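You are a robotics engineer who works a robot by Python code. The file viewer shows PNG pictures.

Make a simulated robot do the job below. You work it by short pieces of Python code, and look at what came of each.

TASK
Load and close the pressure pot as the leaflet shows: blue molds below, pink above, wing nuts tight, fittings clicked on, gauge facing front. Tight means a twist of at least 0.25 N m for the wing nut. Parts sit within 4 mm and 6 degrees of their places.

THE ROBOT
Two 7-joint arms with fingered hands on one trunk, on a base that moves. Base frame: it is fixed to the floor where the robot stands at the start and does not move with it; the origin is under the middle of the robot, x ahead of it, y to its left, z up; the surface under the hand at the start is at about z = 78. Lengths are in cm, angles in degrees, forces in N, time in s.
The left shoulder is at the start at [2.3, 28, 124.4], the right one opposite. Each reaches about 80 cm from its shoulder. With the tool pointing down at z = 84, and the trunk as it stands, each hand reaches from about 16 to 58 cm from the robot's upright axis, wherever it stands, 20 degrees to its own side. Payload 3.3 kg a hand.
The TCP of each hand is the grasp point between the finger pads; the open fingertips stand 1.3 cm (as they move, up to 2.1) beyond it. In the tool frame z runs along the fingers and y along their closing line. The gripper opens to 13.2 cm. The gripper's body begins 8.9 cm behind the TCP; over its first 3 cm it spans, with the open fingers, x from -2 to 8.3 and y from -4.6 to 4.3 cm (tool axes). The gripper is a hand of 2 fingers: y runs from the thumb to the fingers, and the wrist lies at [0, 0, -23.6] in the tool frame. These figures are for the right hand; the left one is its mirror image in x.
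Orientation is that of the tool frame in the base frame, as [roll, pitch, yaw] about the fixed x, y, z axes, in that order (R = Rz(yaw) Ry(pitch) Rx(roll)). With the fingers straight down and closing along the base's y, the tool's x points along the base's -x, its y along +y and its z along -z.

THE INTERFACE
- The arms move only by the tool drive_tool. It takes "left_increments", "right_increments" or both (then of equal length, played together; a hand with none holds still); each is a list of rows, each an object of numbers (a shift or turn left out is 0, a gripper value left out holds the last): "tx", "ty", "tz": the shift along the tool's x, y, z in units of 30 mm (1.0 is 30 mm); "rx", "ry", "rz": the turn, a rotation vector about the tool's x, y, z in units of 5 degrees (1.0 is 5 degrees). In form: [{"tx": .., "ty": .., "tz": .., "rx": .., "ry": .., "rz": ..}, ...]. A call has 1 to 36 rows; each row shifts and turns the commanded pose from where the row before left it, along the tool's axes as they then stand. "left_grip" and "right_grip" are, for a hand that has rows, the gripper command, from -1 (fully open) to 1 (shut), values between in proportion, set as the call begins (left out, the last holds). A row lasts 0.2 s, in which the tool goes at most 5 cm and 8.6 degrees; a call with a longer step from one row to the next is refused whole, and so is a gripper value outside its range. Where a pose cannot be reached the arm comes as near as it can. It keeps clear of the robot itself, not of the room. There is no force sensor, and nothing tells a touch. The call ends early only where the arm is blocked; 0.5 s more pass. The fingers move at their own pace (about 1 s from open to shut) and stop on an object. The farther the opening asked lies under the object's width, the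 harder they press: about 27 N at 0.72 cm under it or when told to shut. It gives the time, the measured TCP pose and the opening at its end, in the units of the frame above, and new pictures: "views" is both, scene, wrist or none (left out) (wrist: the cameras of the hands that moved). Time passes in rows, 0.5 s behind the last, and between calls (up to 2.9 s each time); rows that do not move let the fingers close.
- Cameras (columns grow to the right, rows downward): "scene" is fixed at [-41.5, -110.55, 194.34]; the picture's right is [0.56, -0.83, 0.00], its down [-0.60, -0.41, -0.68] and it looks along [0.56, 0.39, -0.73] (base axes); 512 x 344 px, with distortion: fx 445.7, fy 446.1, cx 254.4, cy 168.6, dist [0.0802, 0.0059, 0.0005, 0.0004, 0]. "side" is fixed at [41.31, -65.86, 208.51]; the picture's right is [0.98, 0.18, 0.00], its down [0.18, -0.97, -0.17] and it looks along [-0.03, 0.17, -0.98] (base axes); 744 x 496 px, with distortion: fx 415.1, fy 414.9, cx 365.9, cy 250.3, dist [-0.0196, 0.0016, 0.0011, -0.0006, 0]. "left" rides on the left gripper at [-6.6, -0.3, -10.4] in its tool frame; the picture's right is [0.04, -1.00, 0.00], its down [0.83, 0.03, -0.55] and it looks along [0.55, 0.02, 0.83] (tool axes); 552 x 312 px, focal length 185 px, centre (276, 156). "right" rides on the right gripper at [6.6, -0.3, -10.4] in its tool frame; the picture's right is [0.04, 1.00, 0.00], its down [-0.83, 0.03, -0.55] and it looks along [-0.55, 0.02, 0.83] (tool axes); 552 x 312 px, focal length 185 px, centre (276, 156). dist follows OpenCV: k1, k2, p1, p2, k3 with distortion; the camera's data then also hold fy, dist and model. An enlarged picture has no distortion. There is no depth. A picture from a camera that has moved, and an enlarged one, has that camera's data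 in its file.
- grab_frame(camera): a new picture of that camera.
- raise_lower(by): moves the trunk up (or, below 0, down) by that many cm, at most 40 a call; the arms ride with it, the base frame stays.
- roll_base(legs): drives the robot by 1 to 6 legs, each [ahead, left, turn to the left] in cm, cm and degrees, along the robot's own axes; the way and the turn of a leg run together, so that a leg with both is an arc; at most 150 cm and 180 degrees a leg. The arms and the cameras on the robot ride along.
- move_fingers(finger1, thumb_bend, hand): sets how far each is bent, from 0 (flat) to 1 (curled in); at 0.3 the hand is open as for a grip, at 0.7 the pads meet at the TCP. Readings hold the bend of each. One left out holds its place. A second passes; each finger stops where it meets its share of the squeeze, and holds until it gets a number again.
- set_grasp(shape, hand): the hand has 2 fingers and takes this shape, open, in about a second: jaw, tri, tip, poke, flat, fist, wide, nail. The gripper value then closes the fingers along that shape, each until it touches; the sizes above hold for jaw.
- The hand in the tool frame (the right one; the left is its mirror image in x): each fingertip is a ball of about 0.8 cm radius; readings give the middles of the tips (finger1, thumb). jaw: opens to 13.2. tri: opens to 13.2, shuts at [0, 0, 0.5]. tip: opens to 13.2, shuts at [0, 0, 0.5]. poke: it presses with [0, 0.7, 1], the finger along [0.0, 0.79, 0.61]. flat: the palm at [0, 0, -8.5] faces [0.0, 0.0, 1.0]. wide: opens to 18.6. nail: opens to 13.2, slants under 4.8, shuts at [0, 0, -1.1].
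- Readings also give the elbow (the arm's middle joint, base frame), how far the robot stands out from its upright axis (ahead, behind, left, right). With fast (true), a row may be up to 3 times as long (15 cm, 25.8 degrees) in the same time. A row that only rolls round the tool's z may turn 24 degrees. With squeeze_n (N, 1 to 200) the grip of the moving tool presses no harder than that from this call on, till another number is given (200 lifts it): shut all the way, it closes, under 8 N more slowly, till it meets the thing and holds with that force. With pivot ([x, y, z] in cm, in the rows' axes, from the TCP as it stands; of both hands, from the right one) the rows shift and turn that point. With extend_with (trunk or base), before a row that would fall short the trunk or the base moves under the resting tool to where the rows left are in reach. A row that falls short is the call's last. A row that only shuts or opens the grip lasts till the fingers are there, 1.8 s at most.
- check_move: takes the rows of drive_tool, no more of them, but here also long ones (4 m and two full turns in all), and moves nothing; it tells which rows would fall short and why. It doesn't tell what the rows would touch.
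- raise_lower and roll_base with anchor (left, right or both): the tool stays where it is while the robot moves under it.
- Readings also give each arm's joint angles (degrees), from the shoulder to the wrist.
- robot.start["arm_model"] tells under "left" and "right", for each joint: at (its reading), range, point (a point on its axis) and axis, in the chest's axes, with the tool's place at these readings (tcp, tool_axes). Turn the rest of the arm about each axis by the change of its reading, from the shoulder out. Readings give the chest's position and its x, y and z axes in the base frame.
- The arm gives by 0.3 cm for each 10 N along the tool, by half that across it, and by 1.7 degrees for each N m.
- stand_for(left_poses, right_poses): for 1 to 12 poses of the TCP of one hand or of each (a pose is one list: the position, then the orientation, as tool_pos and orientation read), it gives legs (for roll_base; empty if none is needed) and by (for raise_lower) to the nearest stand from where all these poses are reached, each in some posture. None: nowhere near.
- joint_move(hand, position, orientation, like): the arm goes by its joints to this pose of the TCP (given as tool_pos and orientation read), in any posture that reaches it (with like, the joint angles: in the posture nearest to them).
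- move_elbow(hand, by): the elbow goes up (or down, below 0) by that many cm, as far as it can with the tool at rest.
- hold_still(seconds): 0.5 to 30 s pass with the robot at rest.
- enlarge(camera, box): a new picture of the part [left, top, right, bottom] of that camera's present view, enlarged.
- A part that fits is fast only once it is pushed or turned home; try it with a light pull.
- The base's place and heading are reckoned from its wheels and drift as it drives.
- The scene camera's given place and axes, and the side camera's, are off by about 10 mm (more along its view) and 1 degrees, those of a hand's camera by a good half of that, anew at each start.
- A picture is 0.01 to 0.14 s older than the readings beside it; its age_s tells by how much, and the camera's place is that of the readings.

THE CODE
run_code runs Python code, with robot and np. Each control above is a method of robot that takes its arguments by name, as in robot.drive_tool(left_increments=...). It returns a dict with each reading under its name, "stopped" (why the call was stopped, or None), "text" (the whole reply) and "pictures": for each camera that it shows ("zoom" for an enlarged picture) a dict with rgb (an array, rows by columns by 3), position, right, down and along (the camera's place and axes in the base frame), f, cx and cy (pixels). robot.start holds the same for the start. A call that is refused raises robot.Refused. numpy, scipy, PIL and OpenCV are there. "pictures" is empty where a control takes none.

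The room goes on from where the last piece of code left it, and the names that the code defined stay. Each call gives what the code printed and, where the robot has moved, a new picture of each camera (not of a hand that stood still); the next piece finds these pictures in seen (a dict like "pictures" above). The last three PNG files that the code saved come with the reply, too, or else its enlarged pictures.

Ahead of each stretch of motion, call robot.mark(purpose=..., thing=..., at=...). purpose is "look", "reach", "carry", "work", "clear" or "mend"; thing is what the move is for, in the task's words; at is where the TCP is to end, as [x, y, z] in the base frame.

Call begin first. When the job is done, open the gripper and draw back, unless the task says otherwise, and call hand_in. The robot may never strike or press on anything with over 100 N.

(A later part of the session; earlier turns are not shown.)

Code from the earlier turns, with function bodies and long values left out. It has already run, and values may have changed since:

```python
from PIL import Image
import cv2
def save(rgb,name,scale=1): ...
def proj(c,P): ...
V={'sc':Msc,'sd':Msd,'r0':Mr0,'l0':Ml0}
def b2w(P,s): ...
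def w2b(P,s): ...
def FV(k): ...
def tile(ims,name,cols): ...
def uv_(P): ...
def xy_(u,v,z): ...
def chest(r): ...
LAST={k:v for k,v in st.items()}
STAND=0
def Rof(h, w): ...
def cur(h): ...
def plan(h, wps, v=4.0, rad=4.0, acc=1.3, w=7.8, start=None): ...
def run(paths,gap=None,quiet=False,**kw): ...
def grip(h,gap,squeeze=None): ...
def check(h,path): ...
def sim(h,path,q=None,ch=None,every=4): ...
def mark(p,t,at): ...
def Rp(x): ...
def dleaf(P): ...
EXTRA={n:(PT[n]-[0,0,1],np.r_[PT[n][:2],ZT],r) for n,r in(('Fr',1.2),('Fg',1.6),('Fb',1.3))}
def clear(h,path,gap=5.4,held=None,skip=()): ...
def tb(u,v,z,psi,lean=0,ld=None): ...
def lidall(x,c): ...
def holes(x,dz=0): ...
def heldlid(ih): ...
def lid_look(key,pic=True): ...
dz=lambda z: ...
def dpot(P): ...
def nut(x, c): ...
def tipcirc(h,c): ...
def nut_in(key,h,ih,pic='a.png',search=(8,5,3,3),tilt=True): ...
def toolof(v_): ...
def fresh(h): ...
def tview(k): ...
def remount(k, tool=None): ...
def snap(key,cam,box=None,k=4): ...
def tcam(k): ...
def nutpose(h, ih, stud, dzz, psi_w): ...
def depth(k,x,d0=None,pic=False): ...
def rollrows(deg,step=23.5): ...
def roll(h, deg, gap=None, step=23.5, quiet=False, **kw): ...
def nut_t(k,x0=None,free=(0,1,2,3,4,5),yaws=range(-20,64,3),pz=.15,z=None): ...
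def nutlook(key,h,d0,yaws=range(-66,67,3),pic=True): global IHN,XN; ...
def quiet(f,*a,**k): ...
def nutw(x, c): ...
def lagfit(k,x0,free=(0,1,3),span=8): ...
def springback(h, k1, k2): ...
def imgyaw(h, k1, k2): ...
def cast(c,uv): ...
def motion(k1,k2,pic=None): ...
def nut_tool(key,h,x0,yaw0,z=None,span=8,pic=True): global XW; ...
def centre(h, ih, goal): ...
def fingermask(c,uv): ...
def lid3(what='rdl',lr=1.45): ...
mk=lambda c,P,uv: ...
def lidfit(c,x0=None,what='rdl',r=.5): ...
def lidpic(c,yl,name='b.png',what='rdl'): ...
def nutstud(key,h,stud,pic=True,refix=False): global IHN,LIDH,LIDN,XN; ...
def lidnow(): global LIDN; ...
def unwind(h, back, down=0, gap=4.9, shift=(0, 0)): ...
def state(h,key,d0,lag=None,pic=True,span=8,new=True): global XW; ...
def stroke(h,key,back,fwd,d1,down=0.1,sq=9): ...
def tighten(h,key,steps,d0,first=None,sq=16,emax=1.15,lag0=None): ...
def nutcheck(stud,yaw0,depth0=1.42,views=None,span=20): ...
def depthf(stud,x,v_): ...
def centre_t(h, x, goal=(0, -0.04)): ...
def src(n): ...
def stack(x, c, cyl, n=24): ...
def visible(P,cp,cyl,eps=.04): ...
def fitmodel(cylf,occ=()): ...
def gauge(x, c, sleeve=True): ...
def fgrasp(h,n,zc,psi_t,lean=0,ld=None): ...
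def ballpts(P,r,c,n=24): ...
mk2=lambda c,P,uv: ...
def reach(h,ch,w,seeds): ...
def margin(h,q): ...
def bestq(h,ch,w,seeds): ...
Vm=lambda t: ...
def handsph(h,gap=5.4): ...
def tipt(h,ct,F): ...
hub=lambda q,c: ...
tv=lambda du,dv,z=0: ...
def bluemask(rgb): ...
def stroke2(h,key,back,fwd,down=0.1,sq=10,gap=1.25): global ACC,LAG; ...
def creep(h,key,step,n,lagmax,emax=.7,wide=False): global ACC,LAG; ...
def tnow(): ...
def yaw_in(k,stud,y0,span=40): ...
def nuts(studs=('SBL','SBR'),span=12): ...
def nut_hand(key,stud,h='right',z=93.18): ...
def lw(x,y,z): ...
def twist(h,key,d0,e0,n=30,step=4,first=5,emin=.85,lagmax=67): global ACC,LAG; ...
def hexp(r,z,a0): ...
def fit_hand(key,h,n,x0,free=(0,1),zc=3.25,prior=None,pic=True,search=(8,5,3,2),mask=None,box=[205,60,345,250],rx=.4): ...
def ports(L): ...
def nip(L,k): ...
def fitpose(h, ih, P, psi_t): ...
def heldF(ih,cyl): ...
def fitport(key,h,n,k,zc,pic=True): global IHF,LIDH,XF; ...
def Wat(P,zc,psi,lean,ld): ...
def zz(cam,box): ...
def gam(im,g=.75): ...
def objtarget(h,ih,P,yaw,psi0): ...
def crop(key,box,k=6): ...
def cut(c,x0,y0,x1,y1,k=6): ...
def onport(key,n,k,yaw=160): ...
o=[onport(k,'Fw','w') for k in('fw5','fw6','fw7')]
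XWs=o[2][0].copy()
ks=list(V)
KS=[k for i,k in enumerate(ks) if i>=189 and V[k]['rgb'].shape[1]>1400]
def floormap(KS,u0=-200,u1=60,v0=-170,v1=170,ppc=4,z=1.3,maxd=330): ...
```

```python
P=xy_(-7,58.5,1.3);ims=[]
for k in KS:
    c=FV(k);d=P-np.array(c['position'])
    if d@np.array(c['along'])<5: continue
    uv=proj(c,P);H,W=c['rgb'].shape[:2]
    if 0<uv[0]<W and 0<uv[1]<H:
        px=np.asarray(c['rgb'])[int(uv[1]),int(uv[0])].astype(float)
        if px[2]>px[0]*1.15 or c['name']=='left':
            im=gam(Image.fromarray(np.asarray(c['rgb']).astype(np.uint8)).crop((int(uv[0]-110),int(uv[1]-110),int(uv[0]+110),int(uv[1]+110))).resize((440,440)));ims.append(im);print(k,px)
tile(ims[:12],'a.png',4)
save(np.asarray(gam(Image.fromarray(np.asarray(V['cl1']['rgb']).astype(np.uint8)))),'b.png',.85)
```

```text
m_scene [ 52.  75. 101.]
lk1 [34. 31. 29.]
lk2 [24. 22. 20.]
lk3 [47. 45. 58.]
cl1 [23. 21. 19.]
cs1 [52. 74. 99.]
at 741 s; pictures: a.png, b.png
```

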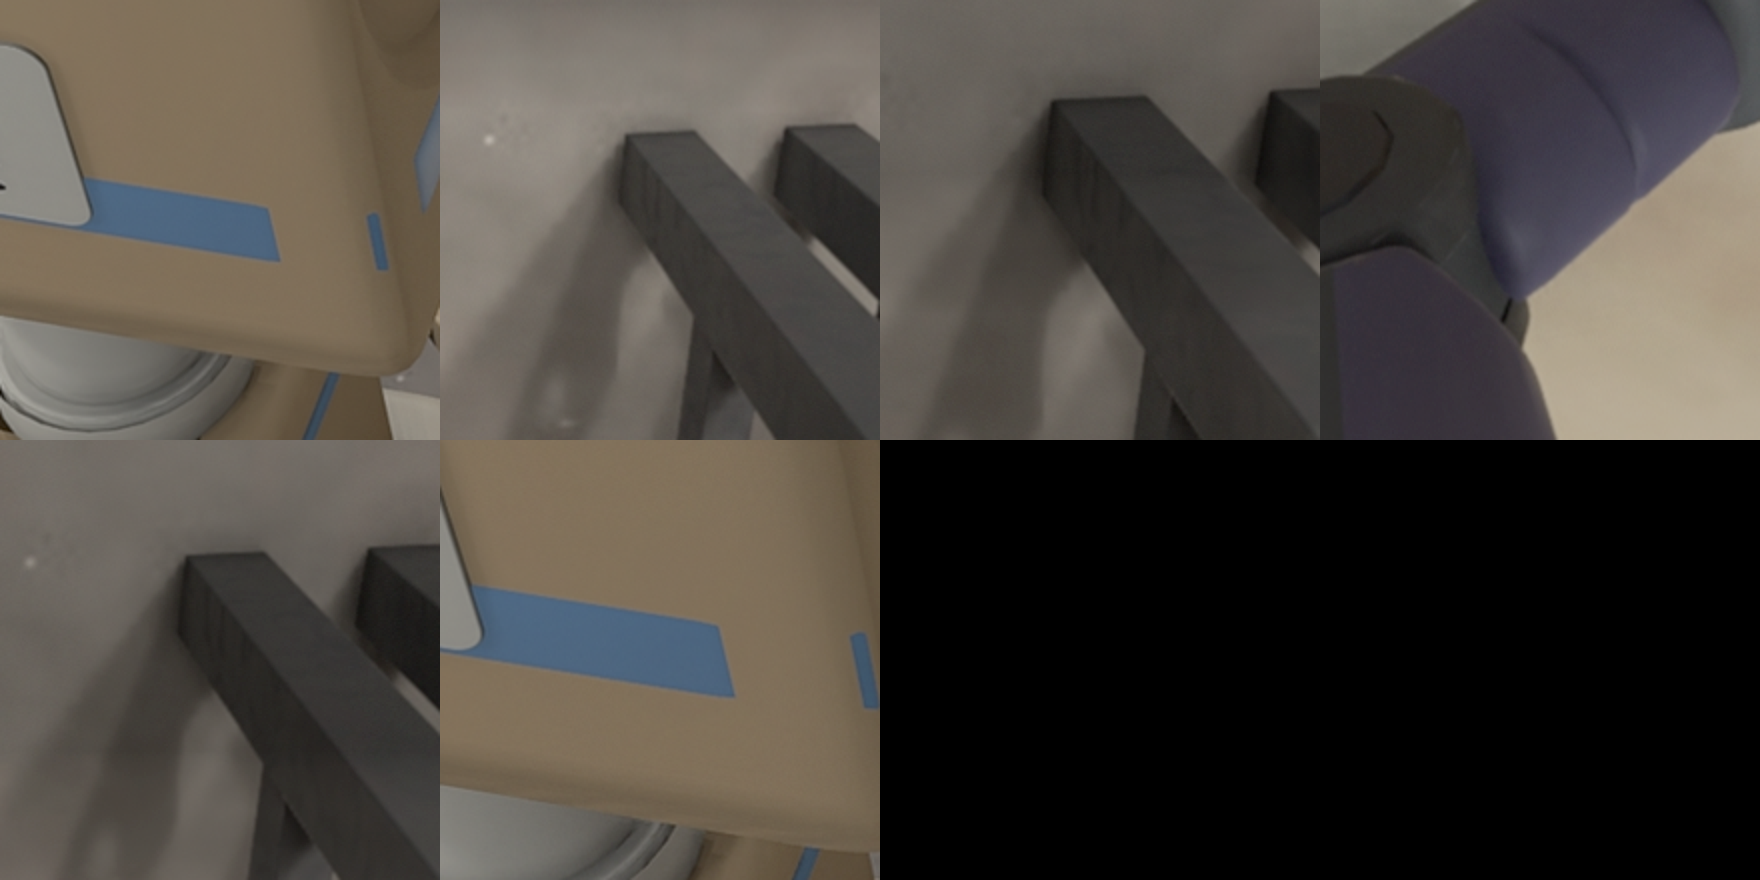

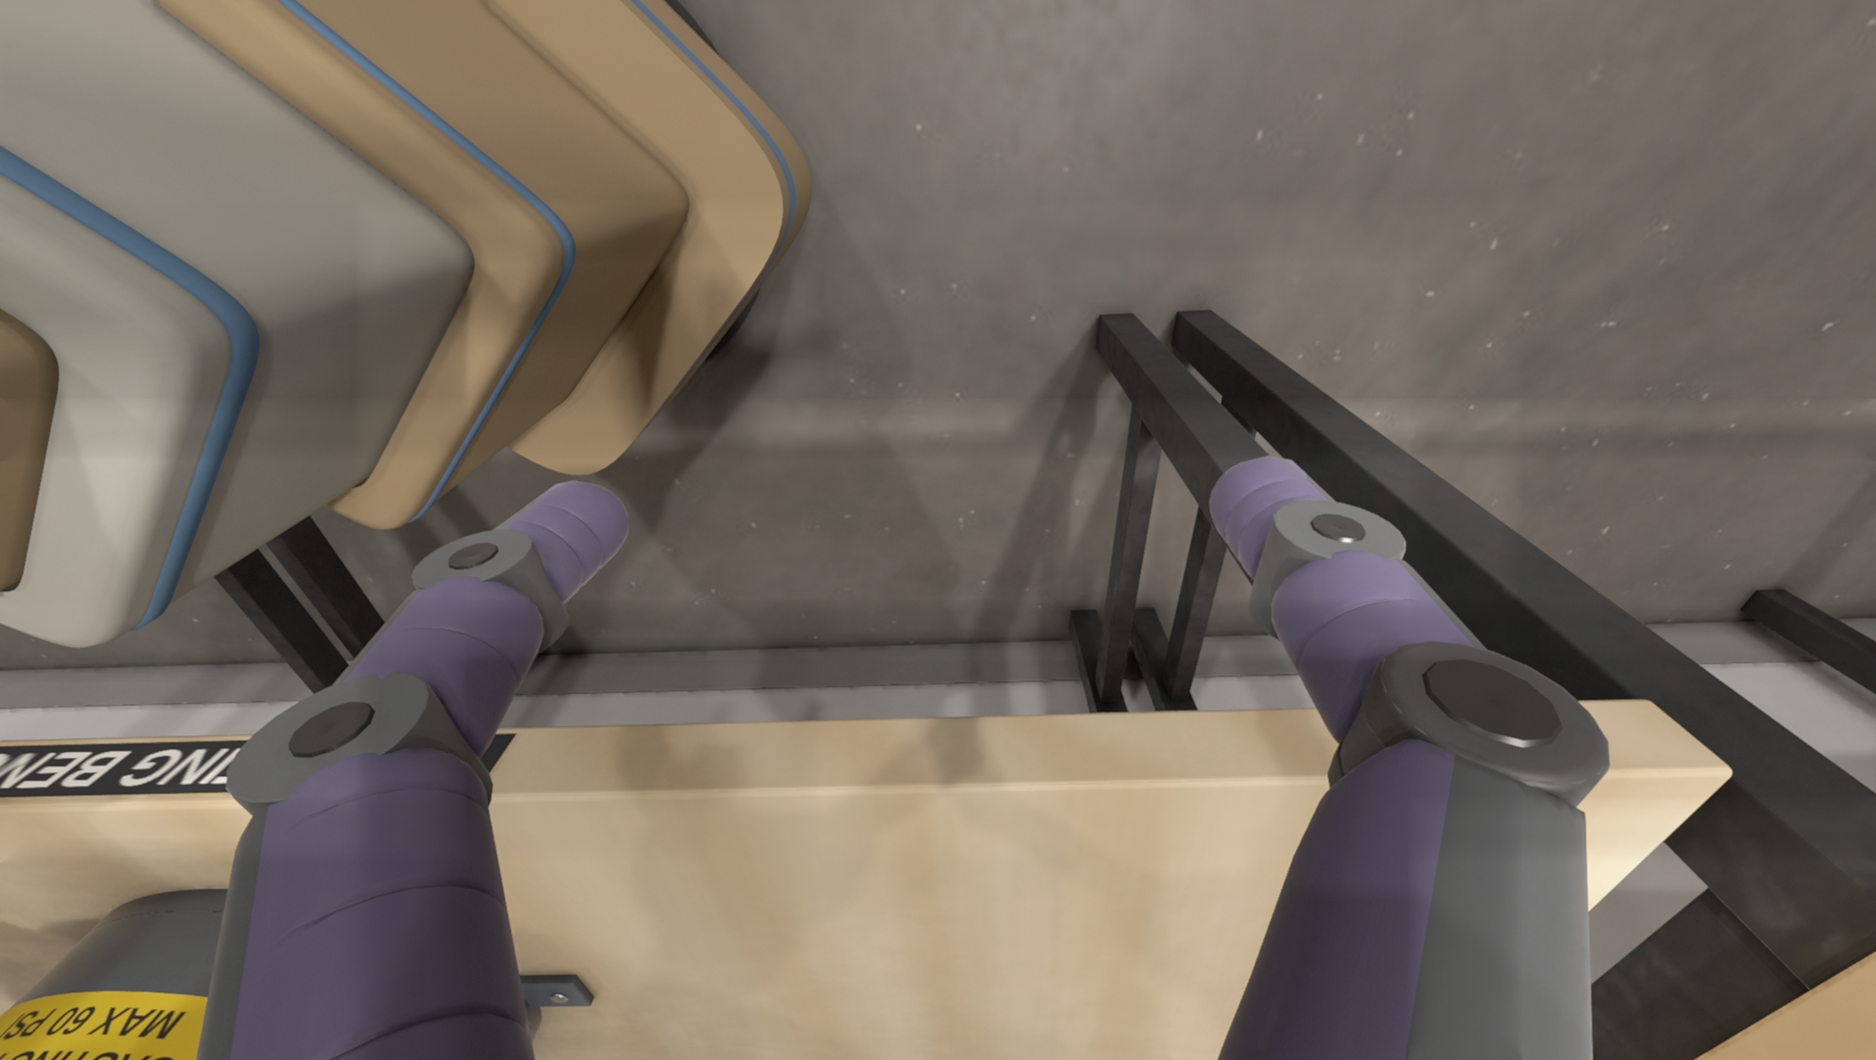

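```python
def benchmap(KS,u0=-25,u1=58,v0=-75,v1=75,ppc=12,z=79.0):
    us=np.arange(u1,u0,-1/ppc);vs=np.arange(v1,v0,-1/ppc);UU,VV=np.meshgrid(us,vs,indexing='ij')
    o=xy_(0,0,z);eu=xy_(1,0,z)-o;ev=xy_(0,1,z)-o;P=o+UU[...,None]*eu+VV[...,None]*ev
    cnt=np.zeros(UU.shape)
    for k in KS:
        c=FV(k);rgb=np.asarray(c['rgb']).astype(np.uint8);cp=np.array(c['position']);d=P-cp;dep=d@np.array(c['along'])
        uv=proj(c,P).astype(np.float32);ok=(dep>5)&(uv[...,0]>1)&(uv[...,0]<rgb.shape[1]-2)&(uv[...,1]>1)&(uv[...,1]<rgb.shape[0]-2)
        f=cv2.GaussianBlur(rgb,(0,0),1.5).astype(float);r,g,b=f[...,0],f[...,1],f[...,2]
        w=((r>g*1.08)&(r<g*1.4)&(g>b*1.12)&(g<b*1.7)&(r>45)).astype(np.uint8)
        # what the pot and the leaflet hide
        hid=np.zeros(UU.shape,bool);cu=uv_(cp)
        for zz_ in np.arange(80,105,1.):
            if zz_>=cp[2]: break
            t=(zz_-z)/(cp[2]-z);bu=UU+(cu[0]-UU)*t;bv=VV+(cu[1]-VV)*t
            if zz_<94: hid|=np.hypot(bu,bv)<(11 if zz_<92 else 12.4)
            hid|=(abs(bu-(26+(zz_-78)*15/26.6))<1.2)&(bv<.4)&(bv>-41.5)
        cnt+=ok&~hid&(cv2.remap(w,uv[...,0],uv[...,1],cv2.INTER_NEAREST)>0)
    img=np.zeros(UU.shape+(3,),np.uint8);img[cnt==0]=(160,0,0);img[cnt==1]=(200,160,0);img[cnt>1]=(60,120,60);im=Image.fromarray(img)
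    from PIL import ImageDraw;D=ImageDraw.Draw(im);px=lambda u,v:((v1-v)*ppc,(u1-u)*ppc)
    D.line([px(-16.3,61),px(-16.3,-61),px(49.5,-61),px(49.5,61),px(-16.3,61)],fill=(255,255,0))
    for u in range(-20,51,10):
        for v in range(-60,61,20): D.text(px(u,v),'+%d,%d'%(u,v),fill=(255,255,255))
    return im
KS2=[k for k in KS if not k.startswith('n4c') or k in('n4c0w','n4c7w')]
benchmap(KS2,ppc=8).save('a.png')
ims=[gam(Image.fromarray(np.asarray(V[k]['rgb']).astype(np.uint8))).resize((966,546)) for k in('lk3','lk4','lk5','lk6','lk7','lk8')];tile(ims,'b.png',2)
```

```text
at 741 s; pictures: a.png, b.png
```

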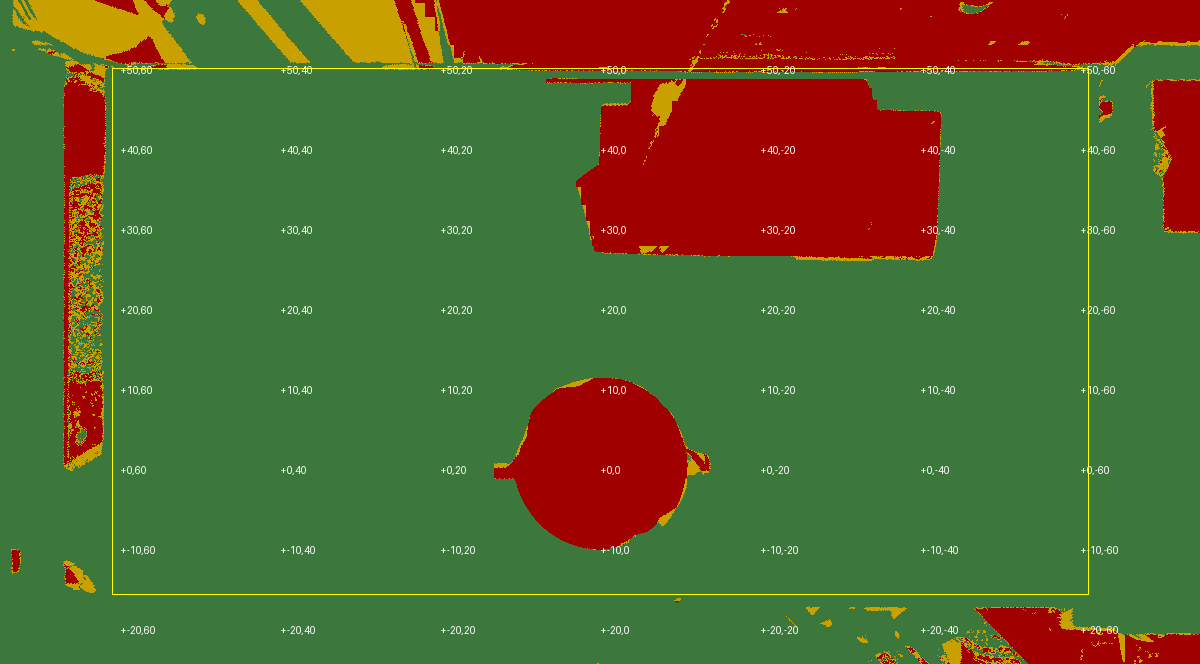

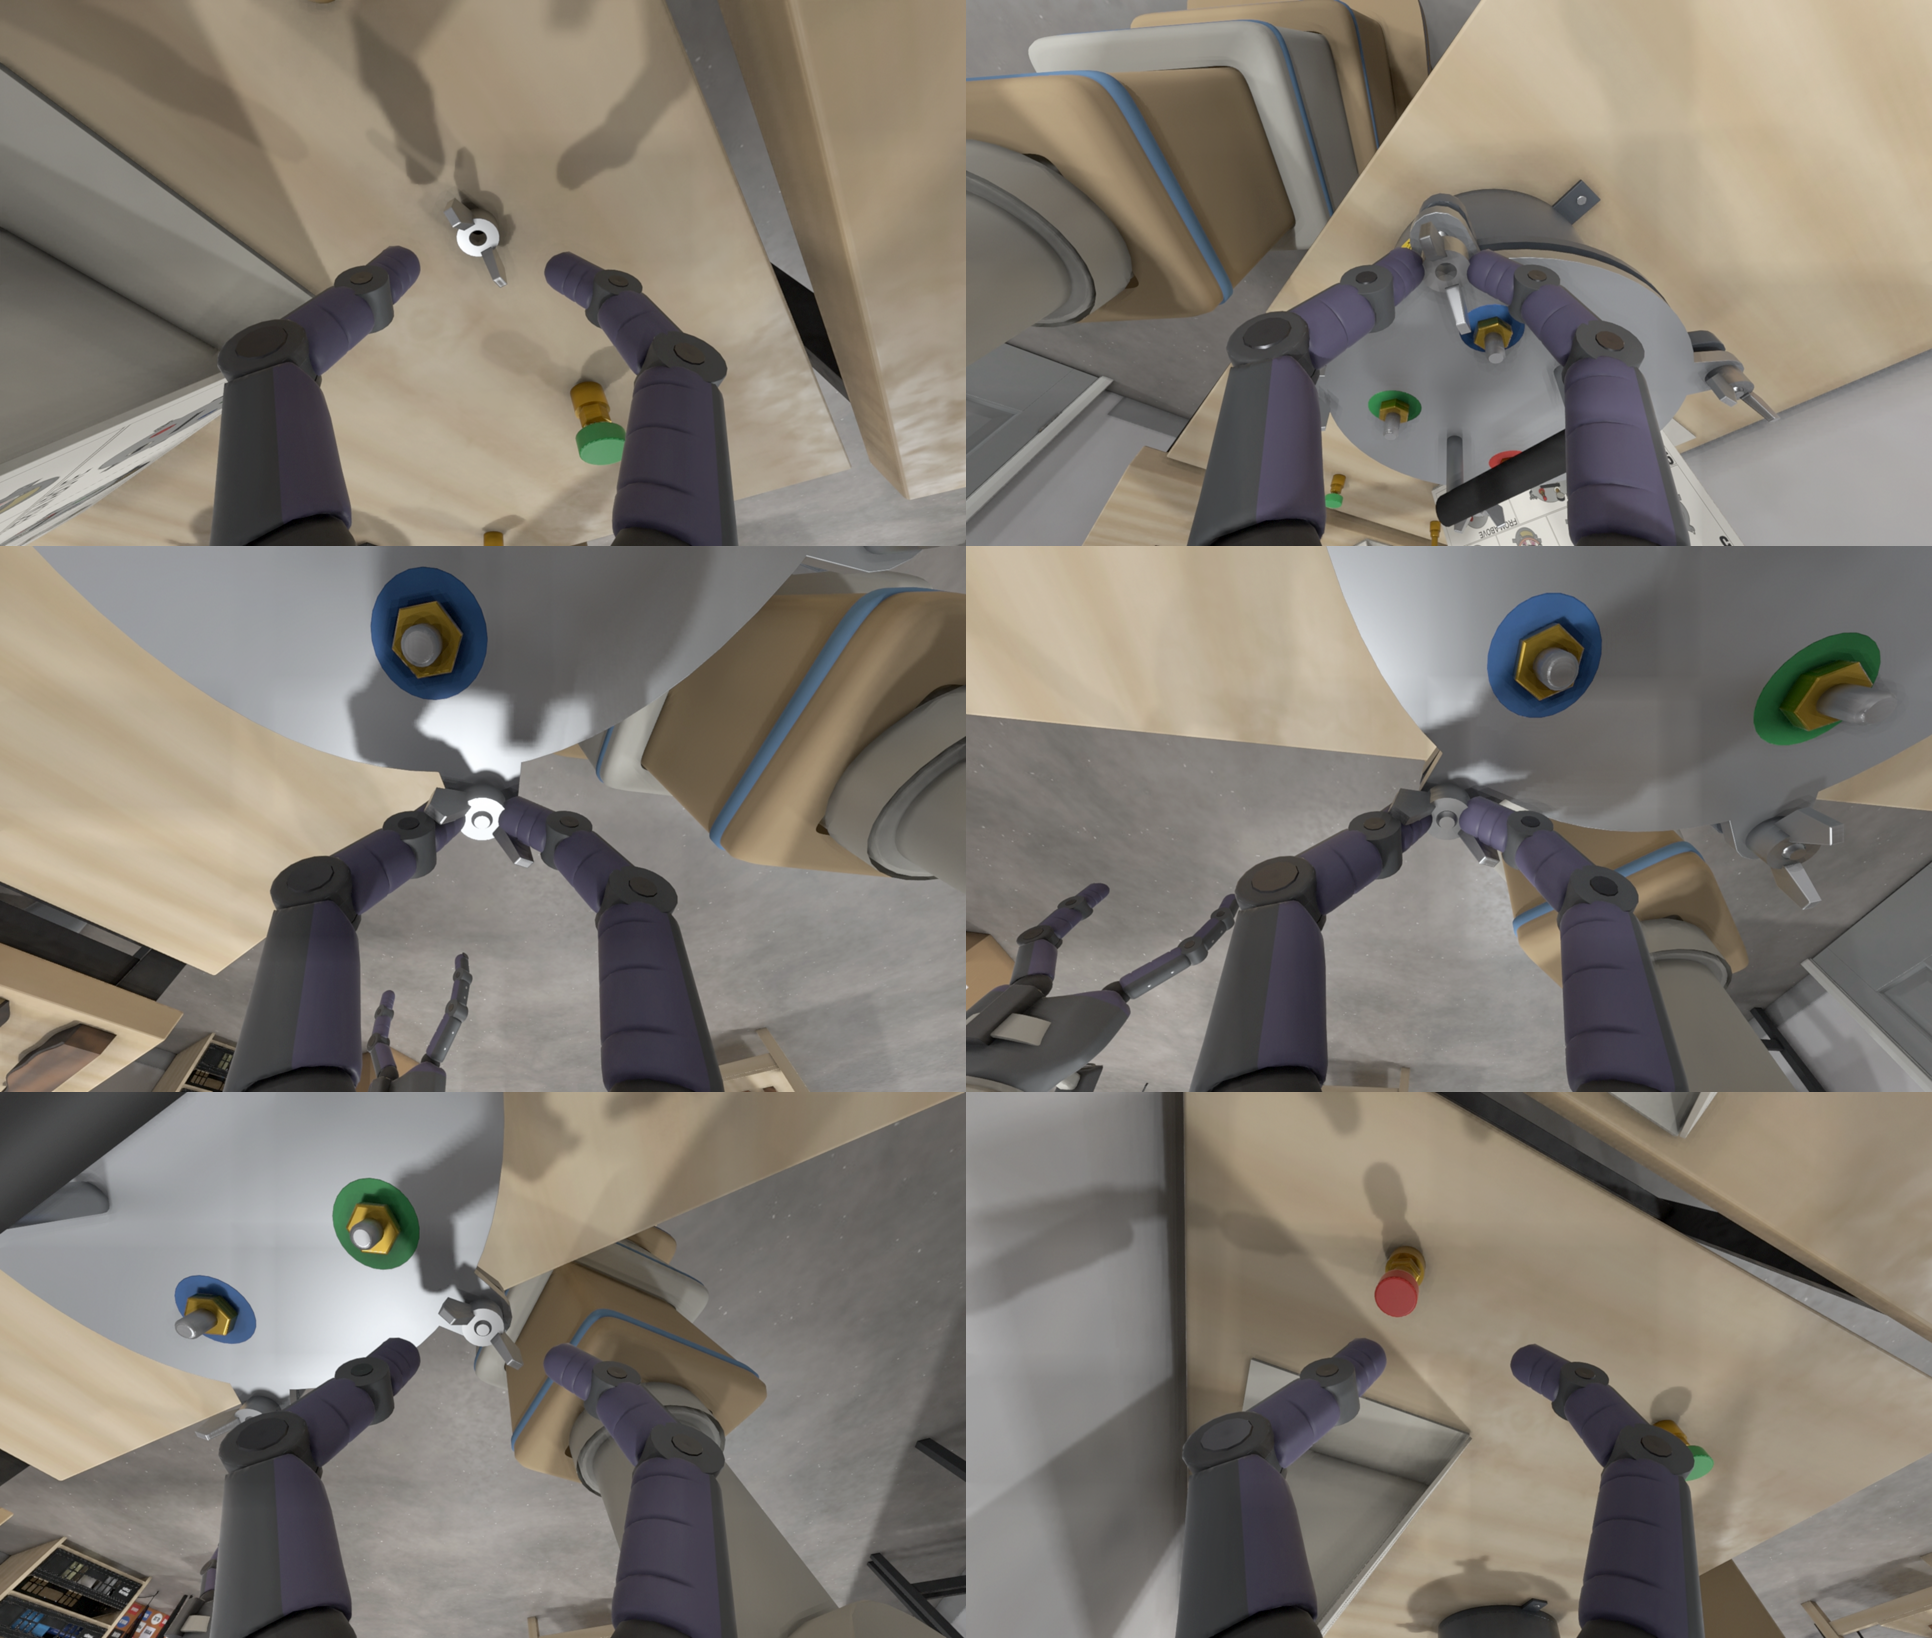

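```python
EXTRA['Fw']=(XWs[:3]+[0,0,2],XWs[:3]+[0,0,4.9],2.4)
def camof(h,w):
    s=1 if h=='right' else -1;R=Rof(h,w[3:]);return uv_(b2w(w[:3]+R@np.array([s*6.6,-.3,-10.4]),STAND)),uv_(b2w(w[:3]+R@np.array([0,0,-23.6]),STAND))
q0=np.array(LAST['right_joint angles'],float);ch=chest(LAST)
for (u,v,z,psi,lean) in [(43.5,0,109,20,40),(43.5,5,109,25,40),(44,6,104,30,40),(44,8,100,30,45),(43,8,104,20,35),(44,6,109,0,35)]:
    w=tb(u,v,z,psi,lean,psi+180);q=bestq('right',ch,w,[q0]);print((u,v,z,psi,lean),[a.round(1) for a in camof('right',w)],None if q is None else (q.round(0),round(margin('right',q))));clear('right',[w],gap=9)
```

```text
(43.5, 0, 109, 20, 40) [array([ 41.9,  -0.3, 121.2]), array([ 29.2,  -5.2, 127.1])] (array([ 104.,   32., -109.,   57.,  -60.,  -14., -132.]), 24)
clear {'leaf': (4.8, 1, [44.0, 0.0, 109.0]), 'wall': (3.0, 1, [44.0, 0.0, 109.0])}
(43.5, 5, 109, 25, 40) [array([ 41.9,   4.6, 121.2]), array([ 29.7,  -1.4, 127.1])] (array([ 101.,   22., -110.,   41.,  -56.,   -7., -140.]), 28)
clear {'wall': (2.6, 1, [43.0, 5.0, 109.0])}
(44, 6, 104, 30, 40) [array([ 42.4,   5.4, 116.2]), array([ 30.9,  -1.6, 122.1])] (array([  94.,   21., -109.,   36.,  -48.,   -5., -147.]), 34)
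clear {'leaf': (2.5, 5, [44.0, 6.0, 104.0]), 'wall': (1.7, 1, [44.0, 6.0, 104.0])}
(44, 8, 100, 30, 45) [array([ 41.5,   6.9, 112. ]), array([ 29.5,  -0.3, 116.7])] (array([  87.,   20., -107.,   36.,  -39.,  -12., -147.]), 34)
clear {'leaf': (0.6, 7, [44.0, 8.0, 100.0]), 'wall': (1.7, 1, [44.0, 8.0, 100.0])}
(43, 8, 104, 20, 35) [array([ 42.4,   8.1, 116.3]), array([ 30.3,   3.4, 123.3])] None
clear {'leaf': (2.0, 3, [43.0, 8.0, 104.0]), 'wall': (3.6, 1, [43.0, 8.0, 104.0])}
(44, 6, 109, 0, 35) [array([ 43.4,   6.3, 121.3]), array([ 30.5,   6. , 128.3])] None
clear {'leaf': (3.9, 1, [44.0, 6.0, 109.0]), 'wall': (4.1, 11, [44.0, 6.0, 109.0])}
at 741 s; pictures: none, as the robot has not moved
```

```python
WL=tb(43,4,109,20,40,200)
a=tb(7.6,4.7,103.3,0,17,0)
path=plan('right',[(a,2),tb(24,4,108,10,12,190),tb(37,4,110,18,34,198),(WL,2.5)],v=4)
print(len(path));clear('right',path[1:],gap=7.2);r=check('right',path);sim('right',path,every=2)
```

```text
14
clear {'leaf': (3.6, 1, [40.0, 4.0, 109.0]), 'wall': (3.8, 1, [43.0, 4.0, 109.0]), 'nutBL': (4.2, 0, [7.0, 5.0, 102.0]), 'Fr': (4.0, 1, [7.0, 5.0, 102.0]), 'Fw': (2.0, 1, [7.0, 5.0, 102.0])}
check 14 every row is in reach
right fingertips at the last pose, as now bent (base frame): [[77.3, -49.0, 108.3], [77.3, -43.4, 108.3]]
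0 [ 42.6 -32.9 100.7 -20.9  18.3  -6.3] [ 103.   12. -114.   71.  -69.   38.  -74.] 0.0 elbow [ 41. -54. 134.]
2 [ 45.5 -34.  103.7 -19.1  13.4  -5.1] [ 109.   12. -116.   70.  -72.   39.  -78.] 0.0 elbow [ 40. -54. 136.]
4 [ 52.1 -36.7 105.8 -14.7   1.4  -1.7] [ 114.   11. -123.   66.  -71.   34.  -87.] 0.0 elbow [ 39. -54. 139.]
6 [ 58.8 -39.4 107.7 -10.3 -10.9   1.4] [ 117.   10. -130.   64.  -69.   27.  -94.] 0.0 elbow [ 39. -54. 140.]
8 [ 65.7 -42.  109.1  -5.8 -23.5   1.6] [ 118.   13. -134.   64.  -62.   17. -100.] 0.0 elbow [ 39. -56. 140.]
10 [ 72.2 -44.4 109.8  -1.8 -34.5   1. ] [ 116.   16. -138.   61.  -53.    8. -106.] 0.0 elbow [ 40. -57. 139.]
12 [ 76.4 -45.9 109.1  -0.2 -39.2   0.2] [ 112.   17. -141.   53.  -47.    6. -111.] 0.0 elbow [ 41. -57. 137.]
13 [ 77.1 -46.2 109.    0.  -40.    0. ] [ 111.   17. -142.   52.  -45.    7. -112.] 0.0 elbow [ 41. -57. 136.]
at 741 s; pictures: scene, side
```

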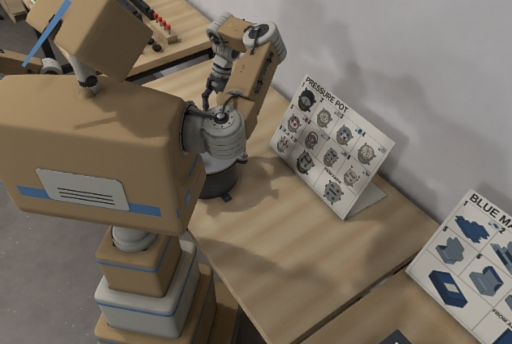

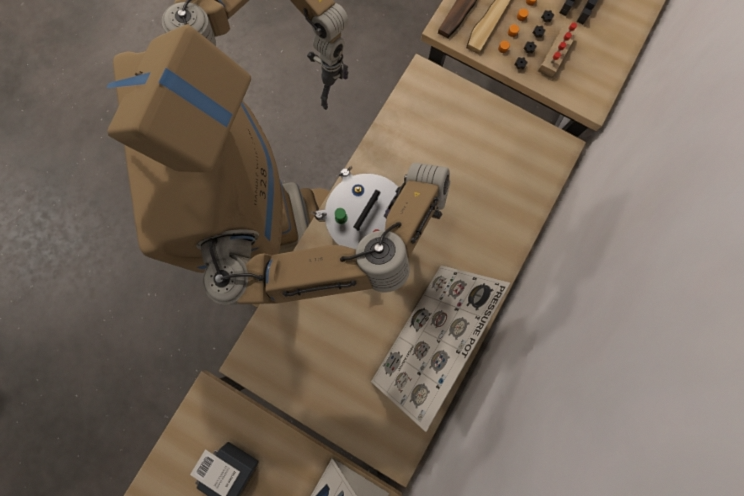

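```python
def predpx(h,w,pts):
    s=1 if h=='right' else -1;R=Rof(h,w[3:]);p=w[:3]+R@np.array([s*6.6,-.3,-10.4]);A=np.array([[.04,s*1.,0],[-s*.83,.03,-.55],[-s*.55,.02,.83]])@R.T
    q=(np.array([w2b(xy_(*a),STAND) for a in pts])-p)@A.T;return (q[:,:2]/q[:,2:]*185+[276,156]).round(0).tolist()
pts=[(47,-5,79),(47,-15,79),(47,-25,79),(47,-33,79),(40,-3,79),(30,-3,79)]
for (u,v,z,psi,lean,ld) in [(43,4,109,20,40,200),(43,3,109,8,33,190),(43,3,109,-5,35,200),(43,3,108.5,-15,36,205),(43,4,108.5,-25,38,210)]:
    w=tb(u,v,z,psi,lean,ld);q=bestq('right',ch,w,[q0]);print((u,v,z,psi,lean),[a.round(1) for a in camof('right',w)],None if q is None else (q.round(0),round(margin('right',q))),predpx('right',w,pts));clear('right',[w],gap=7.2)
```

```text
(43, 4, 109, 20, 40) [array([ 41.4,   3.7, 121.2]), array([ 28.7,  -1.2, 127.1])] (array([ 102.,   22., -110.,   44.,  -59.,  -10., -133.]), 25) [[316.0, 168.0], [357.0, 184.0], [398.0, 201.0], [432.0, 214.0], [297.0, 194.0], [280.0, 237.0]]
clear {'leaf': (4.2, 1, [43.0, 4.0, 109.0]), 'wall': (3.8, 1, [43.0, 4.0, 109.0])}
(43, 3, 109, 8, 33) [array([ 42.9,   3. , 121.3]), array([ 30.3,   0.8, 128.8])] None [[313.0, 143.0], [357.0, 150.0], [400.0, 158.0], [434.0, 164.0], [299.0, 171.0], [292.0, 214.0]]
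clear {'leaf': (3.6, 1, [43.0, 3.0, 109.0]), 'wall': (4.7, 11, [43.0, 3.0, 109.0])}
(43, 3, 109, -5, 35) [array([ 43. ,   0.3, 121. ]), array([ 30.3,  -1.6, 128.3])] (array([ 102.,   18., -112.,   32.,  -62.,   -1., -114.]), 22) [[344.0, 135.0], [397.0, 135.0], [456.0, 135.0], [508.0, 134.0], [334.0, 168.0], [332.0, 213.0]]
clear {'leaf': (2.4, 1, [43.0, 3.0, 109.0]), 'wall': (4.6, 11, [43.0, 3.0, 109.0])}
(43, 3, 108.5, -15, 36) [array([ 43. ,  -1.4, 120. ]), array([ 30.4,  -2.9, 127.6])] (array([ 102.,   24., -107.,   40.,  -60.,   -5., -103.]), 24) [[365.0, 122.0], [427.0, 112.0], [504.0, 100.0], [581.0, 89.0], [358.0, 158.0], [363.0, 206.0]]
clear {'leaf': (1.1, 1, [43.0, 3.0, 108.0]), 'wall': (4.5, 11, [43.0, 3.0, 108.0])}
(43, 4, 108.5, -25, 38) [array([ 42.8,  -2.1, 119.2]), array([ 30.4,  -3.3, 127.1])] (array([ 100.,   27., -104.,   44.,  -57.,   -7.,  -92.]), 27) [[394.0, 102.0], [471.0, 78.0], [581.0, 45.0], [712.0, 5.0], [391.0, 143.0], [403.0, 195.0]]
clear {'leaf': (0.6, 1, [43.0, 4.0, 108.0]), 'wall': (4.2, 0, [43.0, 4.0, 108.0])}
at 741 s; pictures: none, as the robot has not moved
```

```python
WL=tb(43,4,109.3,2,37,197);print(predpx('right',WL,pts),camof('right',WL))
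path=plan('right',[(a,2),tb(24,4,108,0,10,190),tb(37,4,110.3,2,31,197),(WL,2.5)],v=4)
clear('right',path[1:],gap=7.0);r=check('right',path)
assert 'every row' in r['text']
mark('clear','gauge',a)
grip('right',7.0,squeeze=7)
mark('look','blue fitting',WL)
run({'right':path},squeeze_n=7)
c=snap('lk9','right',None,3.5);save(np.asarray(gam(Image.fromarray(np.asarray(c['rgb']).astype(np.uint8)))),'a.png')
```

```text
[[336.0, 148.0], [384.0, 153.0], [436.0, 158.0], [480.0, 162.0], [324.0, 178.0], [319.0, 223.0]] (array([ 42.35680852,   2.32243574, 121.48942504]), array([ 29.41654476,  -0.14852417, 128.14779804]))
clear {'leaf': (3.0, 1, [42.0, 4.0, 109.0]), 'nutBL': (4.2, 0, [7.0, 5.0, 102.0]), 'Fr': (4.1, 1, [7.0, 5.0, 102.0]), 'Fw': (1.9, 1, [7.0, 5.0, 102.0])}
check 14 every row is in reach
right fingertips at the last pose, as now bent (base frame): [[76.6, -48.9, 108.2], [78.0, -43.5, 109.1]]
right t 742.5 meas [ 42.13 -32.73  99.83 -21.01  18.86  -6.11] err [-0.05 -0.02 -0.15  0.12 -0.03  0.3 ] gap 7.01 q [102.3, 12.5, -112.7, 72.6, -68.8, 36.1, -72.4] elb [40.82, -54.53, 133.41]
 tips [[0.06, 4.2, 0.56], [-0.01, -4.46, 0.45]] bend [0.49, 0.49]
right t 746.4 meas [ 76.99 -46.27 109.02 -17.79 -37.22   2.13] err [-0.12 -0.1  -0.28  0.19 -0.27  0.2 ] gap 7.02 q [107.0, 15.6, -127.8, 40.7, -57.1, 4.7, -107.2] elb [41.03, -56.43, 134.72]
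at 746 s; pictures: scene, right, side, a.png
```

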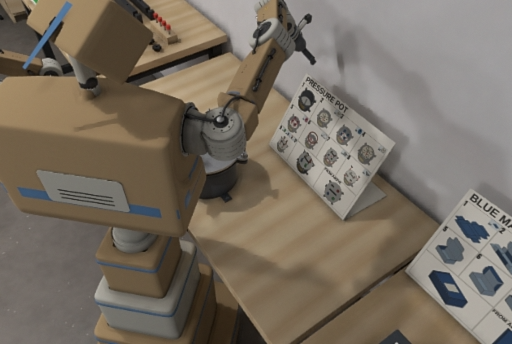

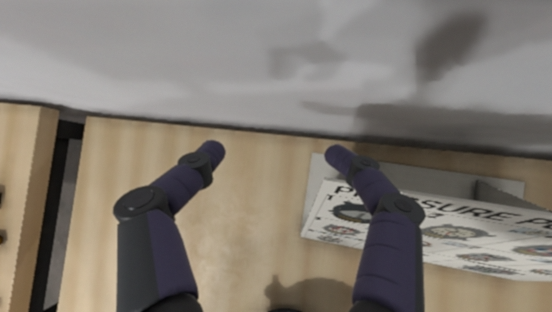

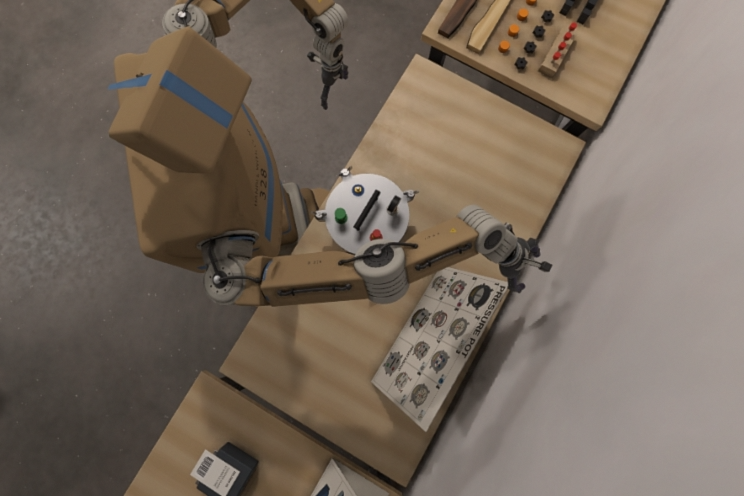

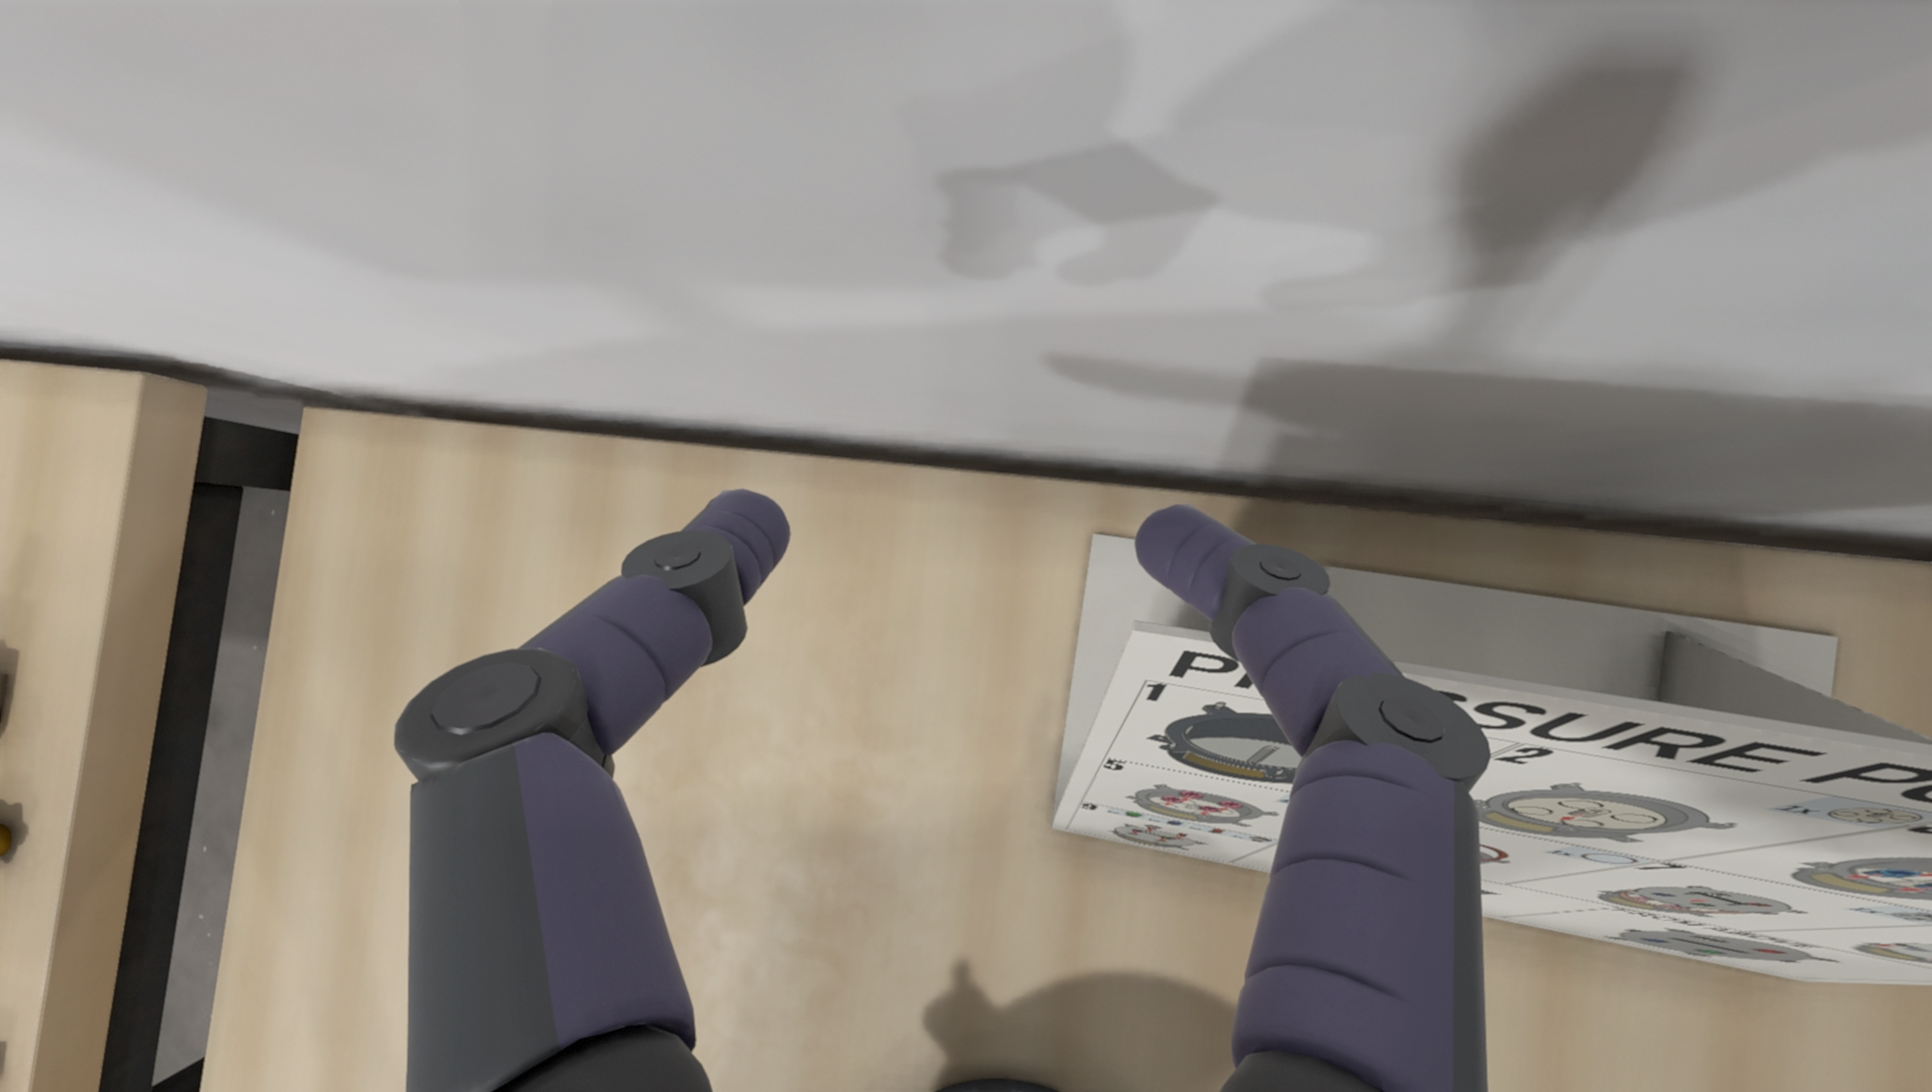

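```python
def nookvis(cu):
    n=0;tot=0
    for u0 in np.arange(29,44,1.):
        for v0 in np.arange(-9,0,1.):
            tot+=1
            if cu[1]>.5:
                t=(.4-v0)/(cu[1]-v0);z=79.5+t*(cu[2]-79.5);u=u0+t*(cu[0]-u0)
                n+=(u>26+.564*(min(z,104.6)-78)) if z<104.6 else (u0+(104.6-79.5)/(cu[2]-79.5)*(cu[0]-u0)>41)
    return n/tot
ims=[]
for k in list(V)[189:]:
    c=FV(k);cu=uv_(np.array(c['position']));P=xy_(37,-3,79);d=P-np.array(c['position'])
    if d@np.array(c['along'])<5: continue
    uv=proj(c,P);H,W=c['rgb'].shape[:2];f=nookvis(cu)
    if 0<uv[0]<W and 0<uv[1]<H and f>.05:
        s=int(14*c['f']/np.linalg.norm(d)*1.3)
        print(k,cu.round(0),round(f,2));ims.append(gam(Image.fromarray(np.asarray(c['rgb']).astype(np.uint8)).crop((int(uv[0]-s),int(uv[1]-s),int(uv[0]+s),int(uv[1]+s))).resize((480,480))))
tile(ims[:12],'a.png',4)
```

```text
m_left [-19.  35. 112.] 0.44
n43 [-16.  13. 107.] 0.12
lk4 [-16.  13. 107.] 0.12
n44 [-16.  13. 107.] 0.12
lk9 [ 43.   2. 122.] 0.37
at 746 s; pictures: a.png
```

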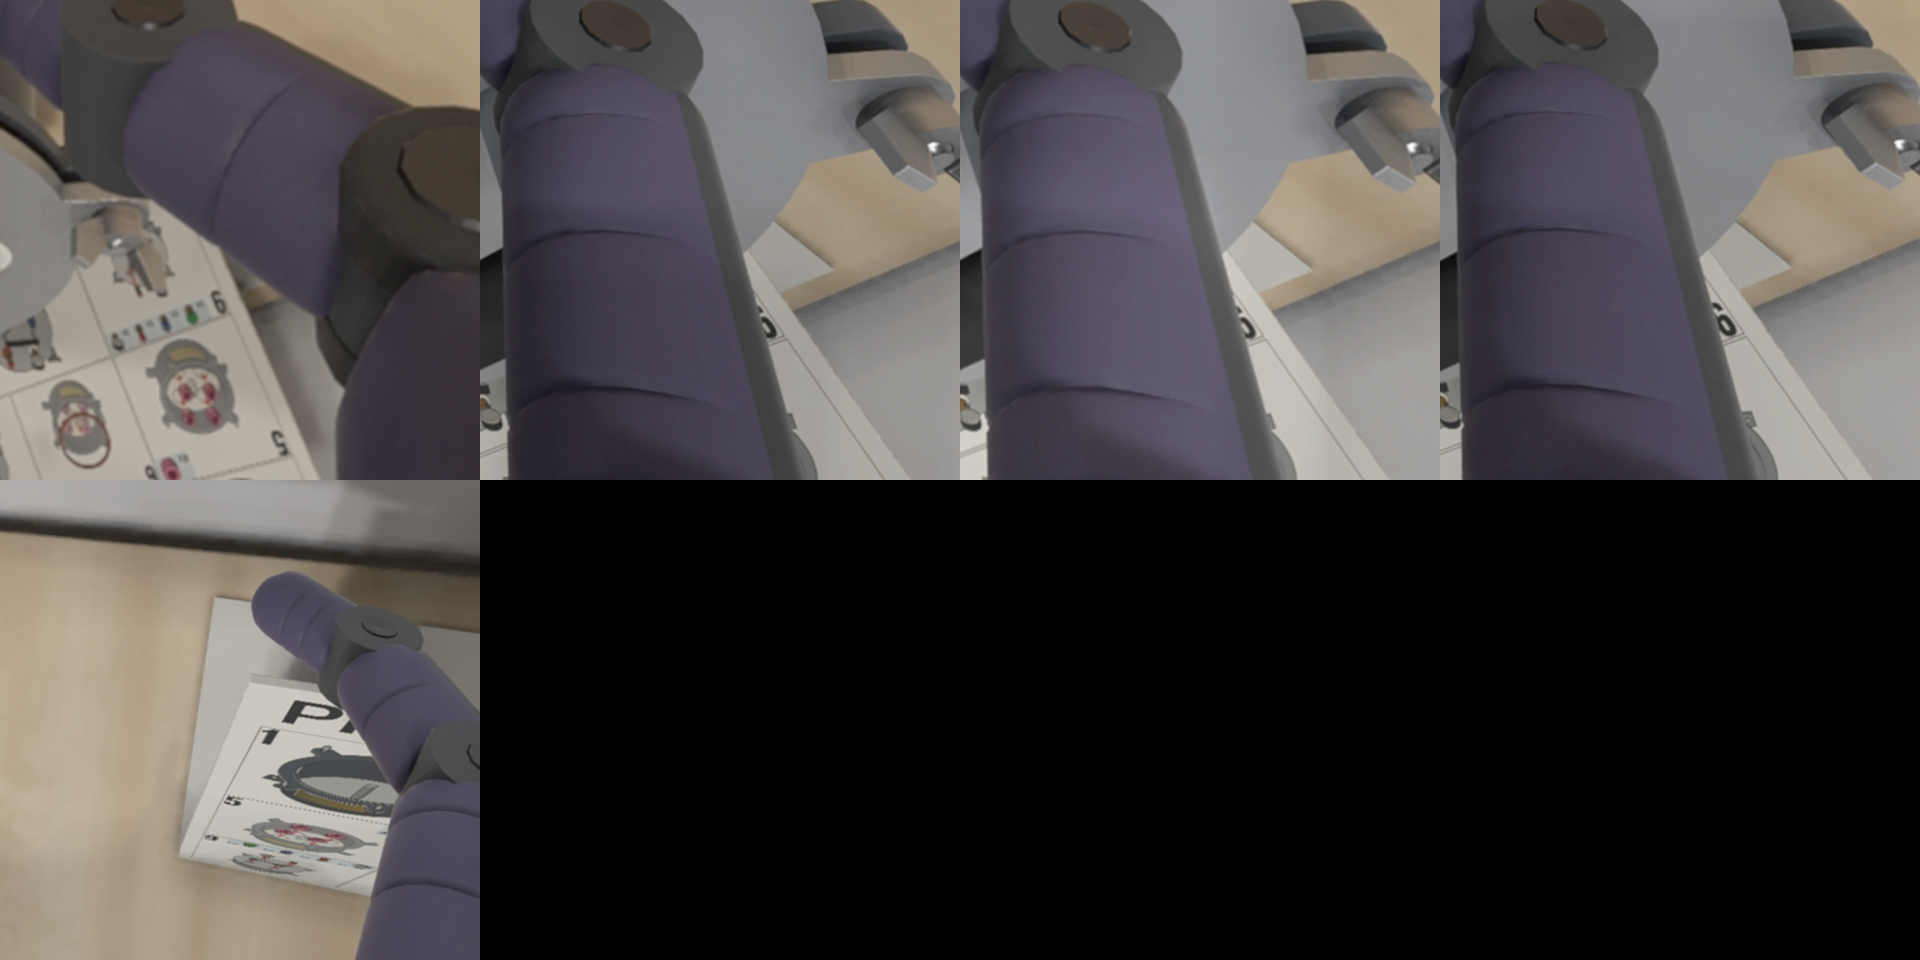

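```python
FM=np.zeros((312,552),np.uint8)
cv2.fillPoly(FM,[np.array([(226,150),(212,140),(178,160),(150,186),(113,205),(117,312),(200,312),(174,215),(212,185)]),np.array([(325,152),(337,144),(380,163),(395,195),(426,212),(424,312),(352,312),(372,213),(347,178)])],1)
FM=cv2.dilate(FM,np.ones((7,7),np.uint8))
import io,contextlib
NK=np.array([(u0,v0,79.5) for u0 in np.arange(29.5,45,1.5) for v0 in np.arange(-29,0,1.5)]);NKB=np.array([w2b(xy_(*a),STAND) for a in NK]);NKW=np.where(NK[:,1]>-10,1.,.25)
def pxs(h,w,PB):
    s=1 if h=='right' else -1;R=Rof(h,w[3:]);p=w[:3]+R@np.array([s*6.6,-.3,-10.4]);A=np.array([[.04*s,s*1.,0],[-s*.83,.03,-.55],[-s*.55,.02,.83]])@R.T
    q=(PB-p)@A.T;uv=q[:,:2]/np.maximum(q[:,2:],.1)*185+[276,156];ok=(uv[:,0]>3)&(uv[:,0]<548)&(uv[:,1]>3)&(uv[:,1]<308)
    ii=np.clip(uv.astype(int),0,[551,311]);return ok&(FM[ii[:,1],ii[:,0]]==0),uv_(b2w(p,STAND))
def score(w,h='right'):
    ok,cu=pxs(h,w,NKB)
    for t in np.linspace(.02,1,50):
        Q=NK+t*(cu-NK);ok&=~((Q[:,1]<.6)&(Q[:,2]<104.8)&(Q[:,0]<26.3+.564*(Q[:,2]-78)))
    m=NK[:,1]<-10
    if cu[1]>-10:
        t=(-10-NK[:,1])/(cu[1]-NK[:,1]);Q=NK+t[:,None]*(cu-NK);ok&=~(m&(Q[:,0]<44-(Q[:,2]-78)*.25)&(Q[:,2]<100))
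    return (ok*NKW).sum()/NKW.sum(),ok[~m].mean(),cu
def clr(h,w,gap=7):
    S=handsph(h,gap);P=b2w(w[:3]+S[:,:3]@Rof(h,w[3:]).T,STAND);return (dleaf(P)-S[:,3]).min(),(49.5-uv_(P)[:,0]-S[:,3]).min()
rng=np.random.default_rng(0);C=[];w0=cur('right');sh=np.array([-11.3,-33.1,128.3])
for i in range(25000):
    a=(rng.uniform(30,46),rng.uniform(-8,18),rng.uniform(88,112),rng.uniform(-40,70),rng.uniform(10,60),rng.uniform(170,250));w=tb(*a)
    wr=camof('right',w)[1]
    if np.linalg.norm(wr-sh)>56.5: continue
    l,wl=clr('right',w)
    if l<2 or wl<2: continue
    s,s1,cu=score(w);C.append((s1-.002*np.linalg.norm(w[:3]-w0[:3])+.3*s,s,s1,a,cu,l,wl))
C.sort(key=lambda c:-c[0]);q0=np.array(LAST['right_joint angles'],float);n=0
for c in C[:40]:
    q=bestq('right',chest(LAST),tb(*c[3]),[q0])
    if q is not None and abs(q[6])<165: print(np.round(c[1:3],2),np.round(c[3],0),c[4].round(0),round(c[5],1),round(c[6],1),q.round(0));n+=1
    if n>8: break
```

```text
[0.63 0.92] [ 41.  11.  96.  55.  39. 224.] [ 39.  11. 108.] 3.8 3.7 [  83.    7. -143.   14.  -22.   24. -143.]
[0.63 0.92] [ 38.   8.  92.  57.  31. 220.] [ 37.  10. 104.] 2.1 6.4 [  83.    8. -124.   18.  -40.   16. -163.]
[0.63 0.91] [ 39.  11.  96.  48.  33. 220.] [ 38.  11. 108.] 4.0 6.3 [  86.    4. -141.   16.  -33.   25. -140.]
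[0.61 0.88] [ 43.  10. 102.  47.  38. 228.] [ 42.   9. 114.] 3.6 2.5 [  91.   12. -130.   18.  -34.   26. -149.]
[0.61 0.88] [ 43.  12. 102.  37.  48. 205.] [ 39.  12. 114.] 5.3 3.1 [  87.    0. -133.   12.  -38.    5. -138.]
[0.61 0.88] [ 41.  10.  99.  33.  44. 200.] [ 38.  11. 111.] 3.0 4.9 [  86.    7. -106.   22.  -45.  -16. -152.]
at 746 s; pictures: none, as the robot has not moved
```

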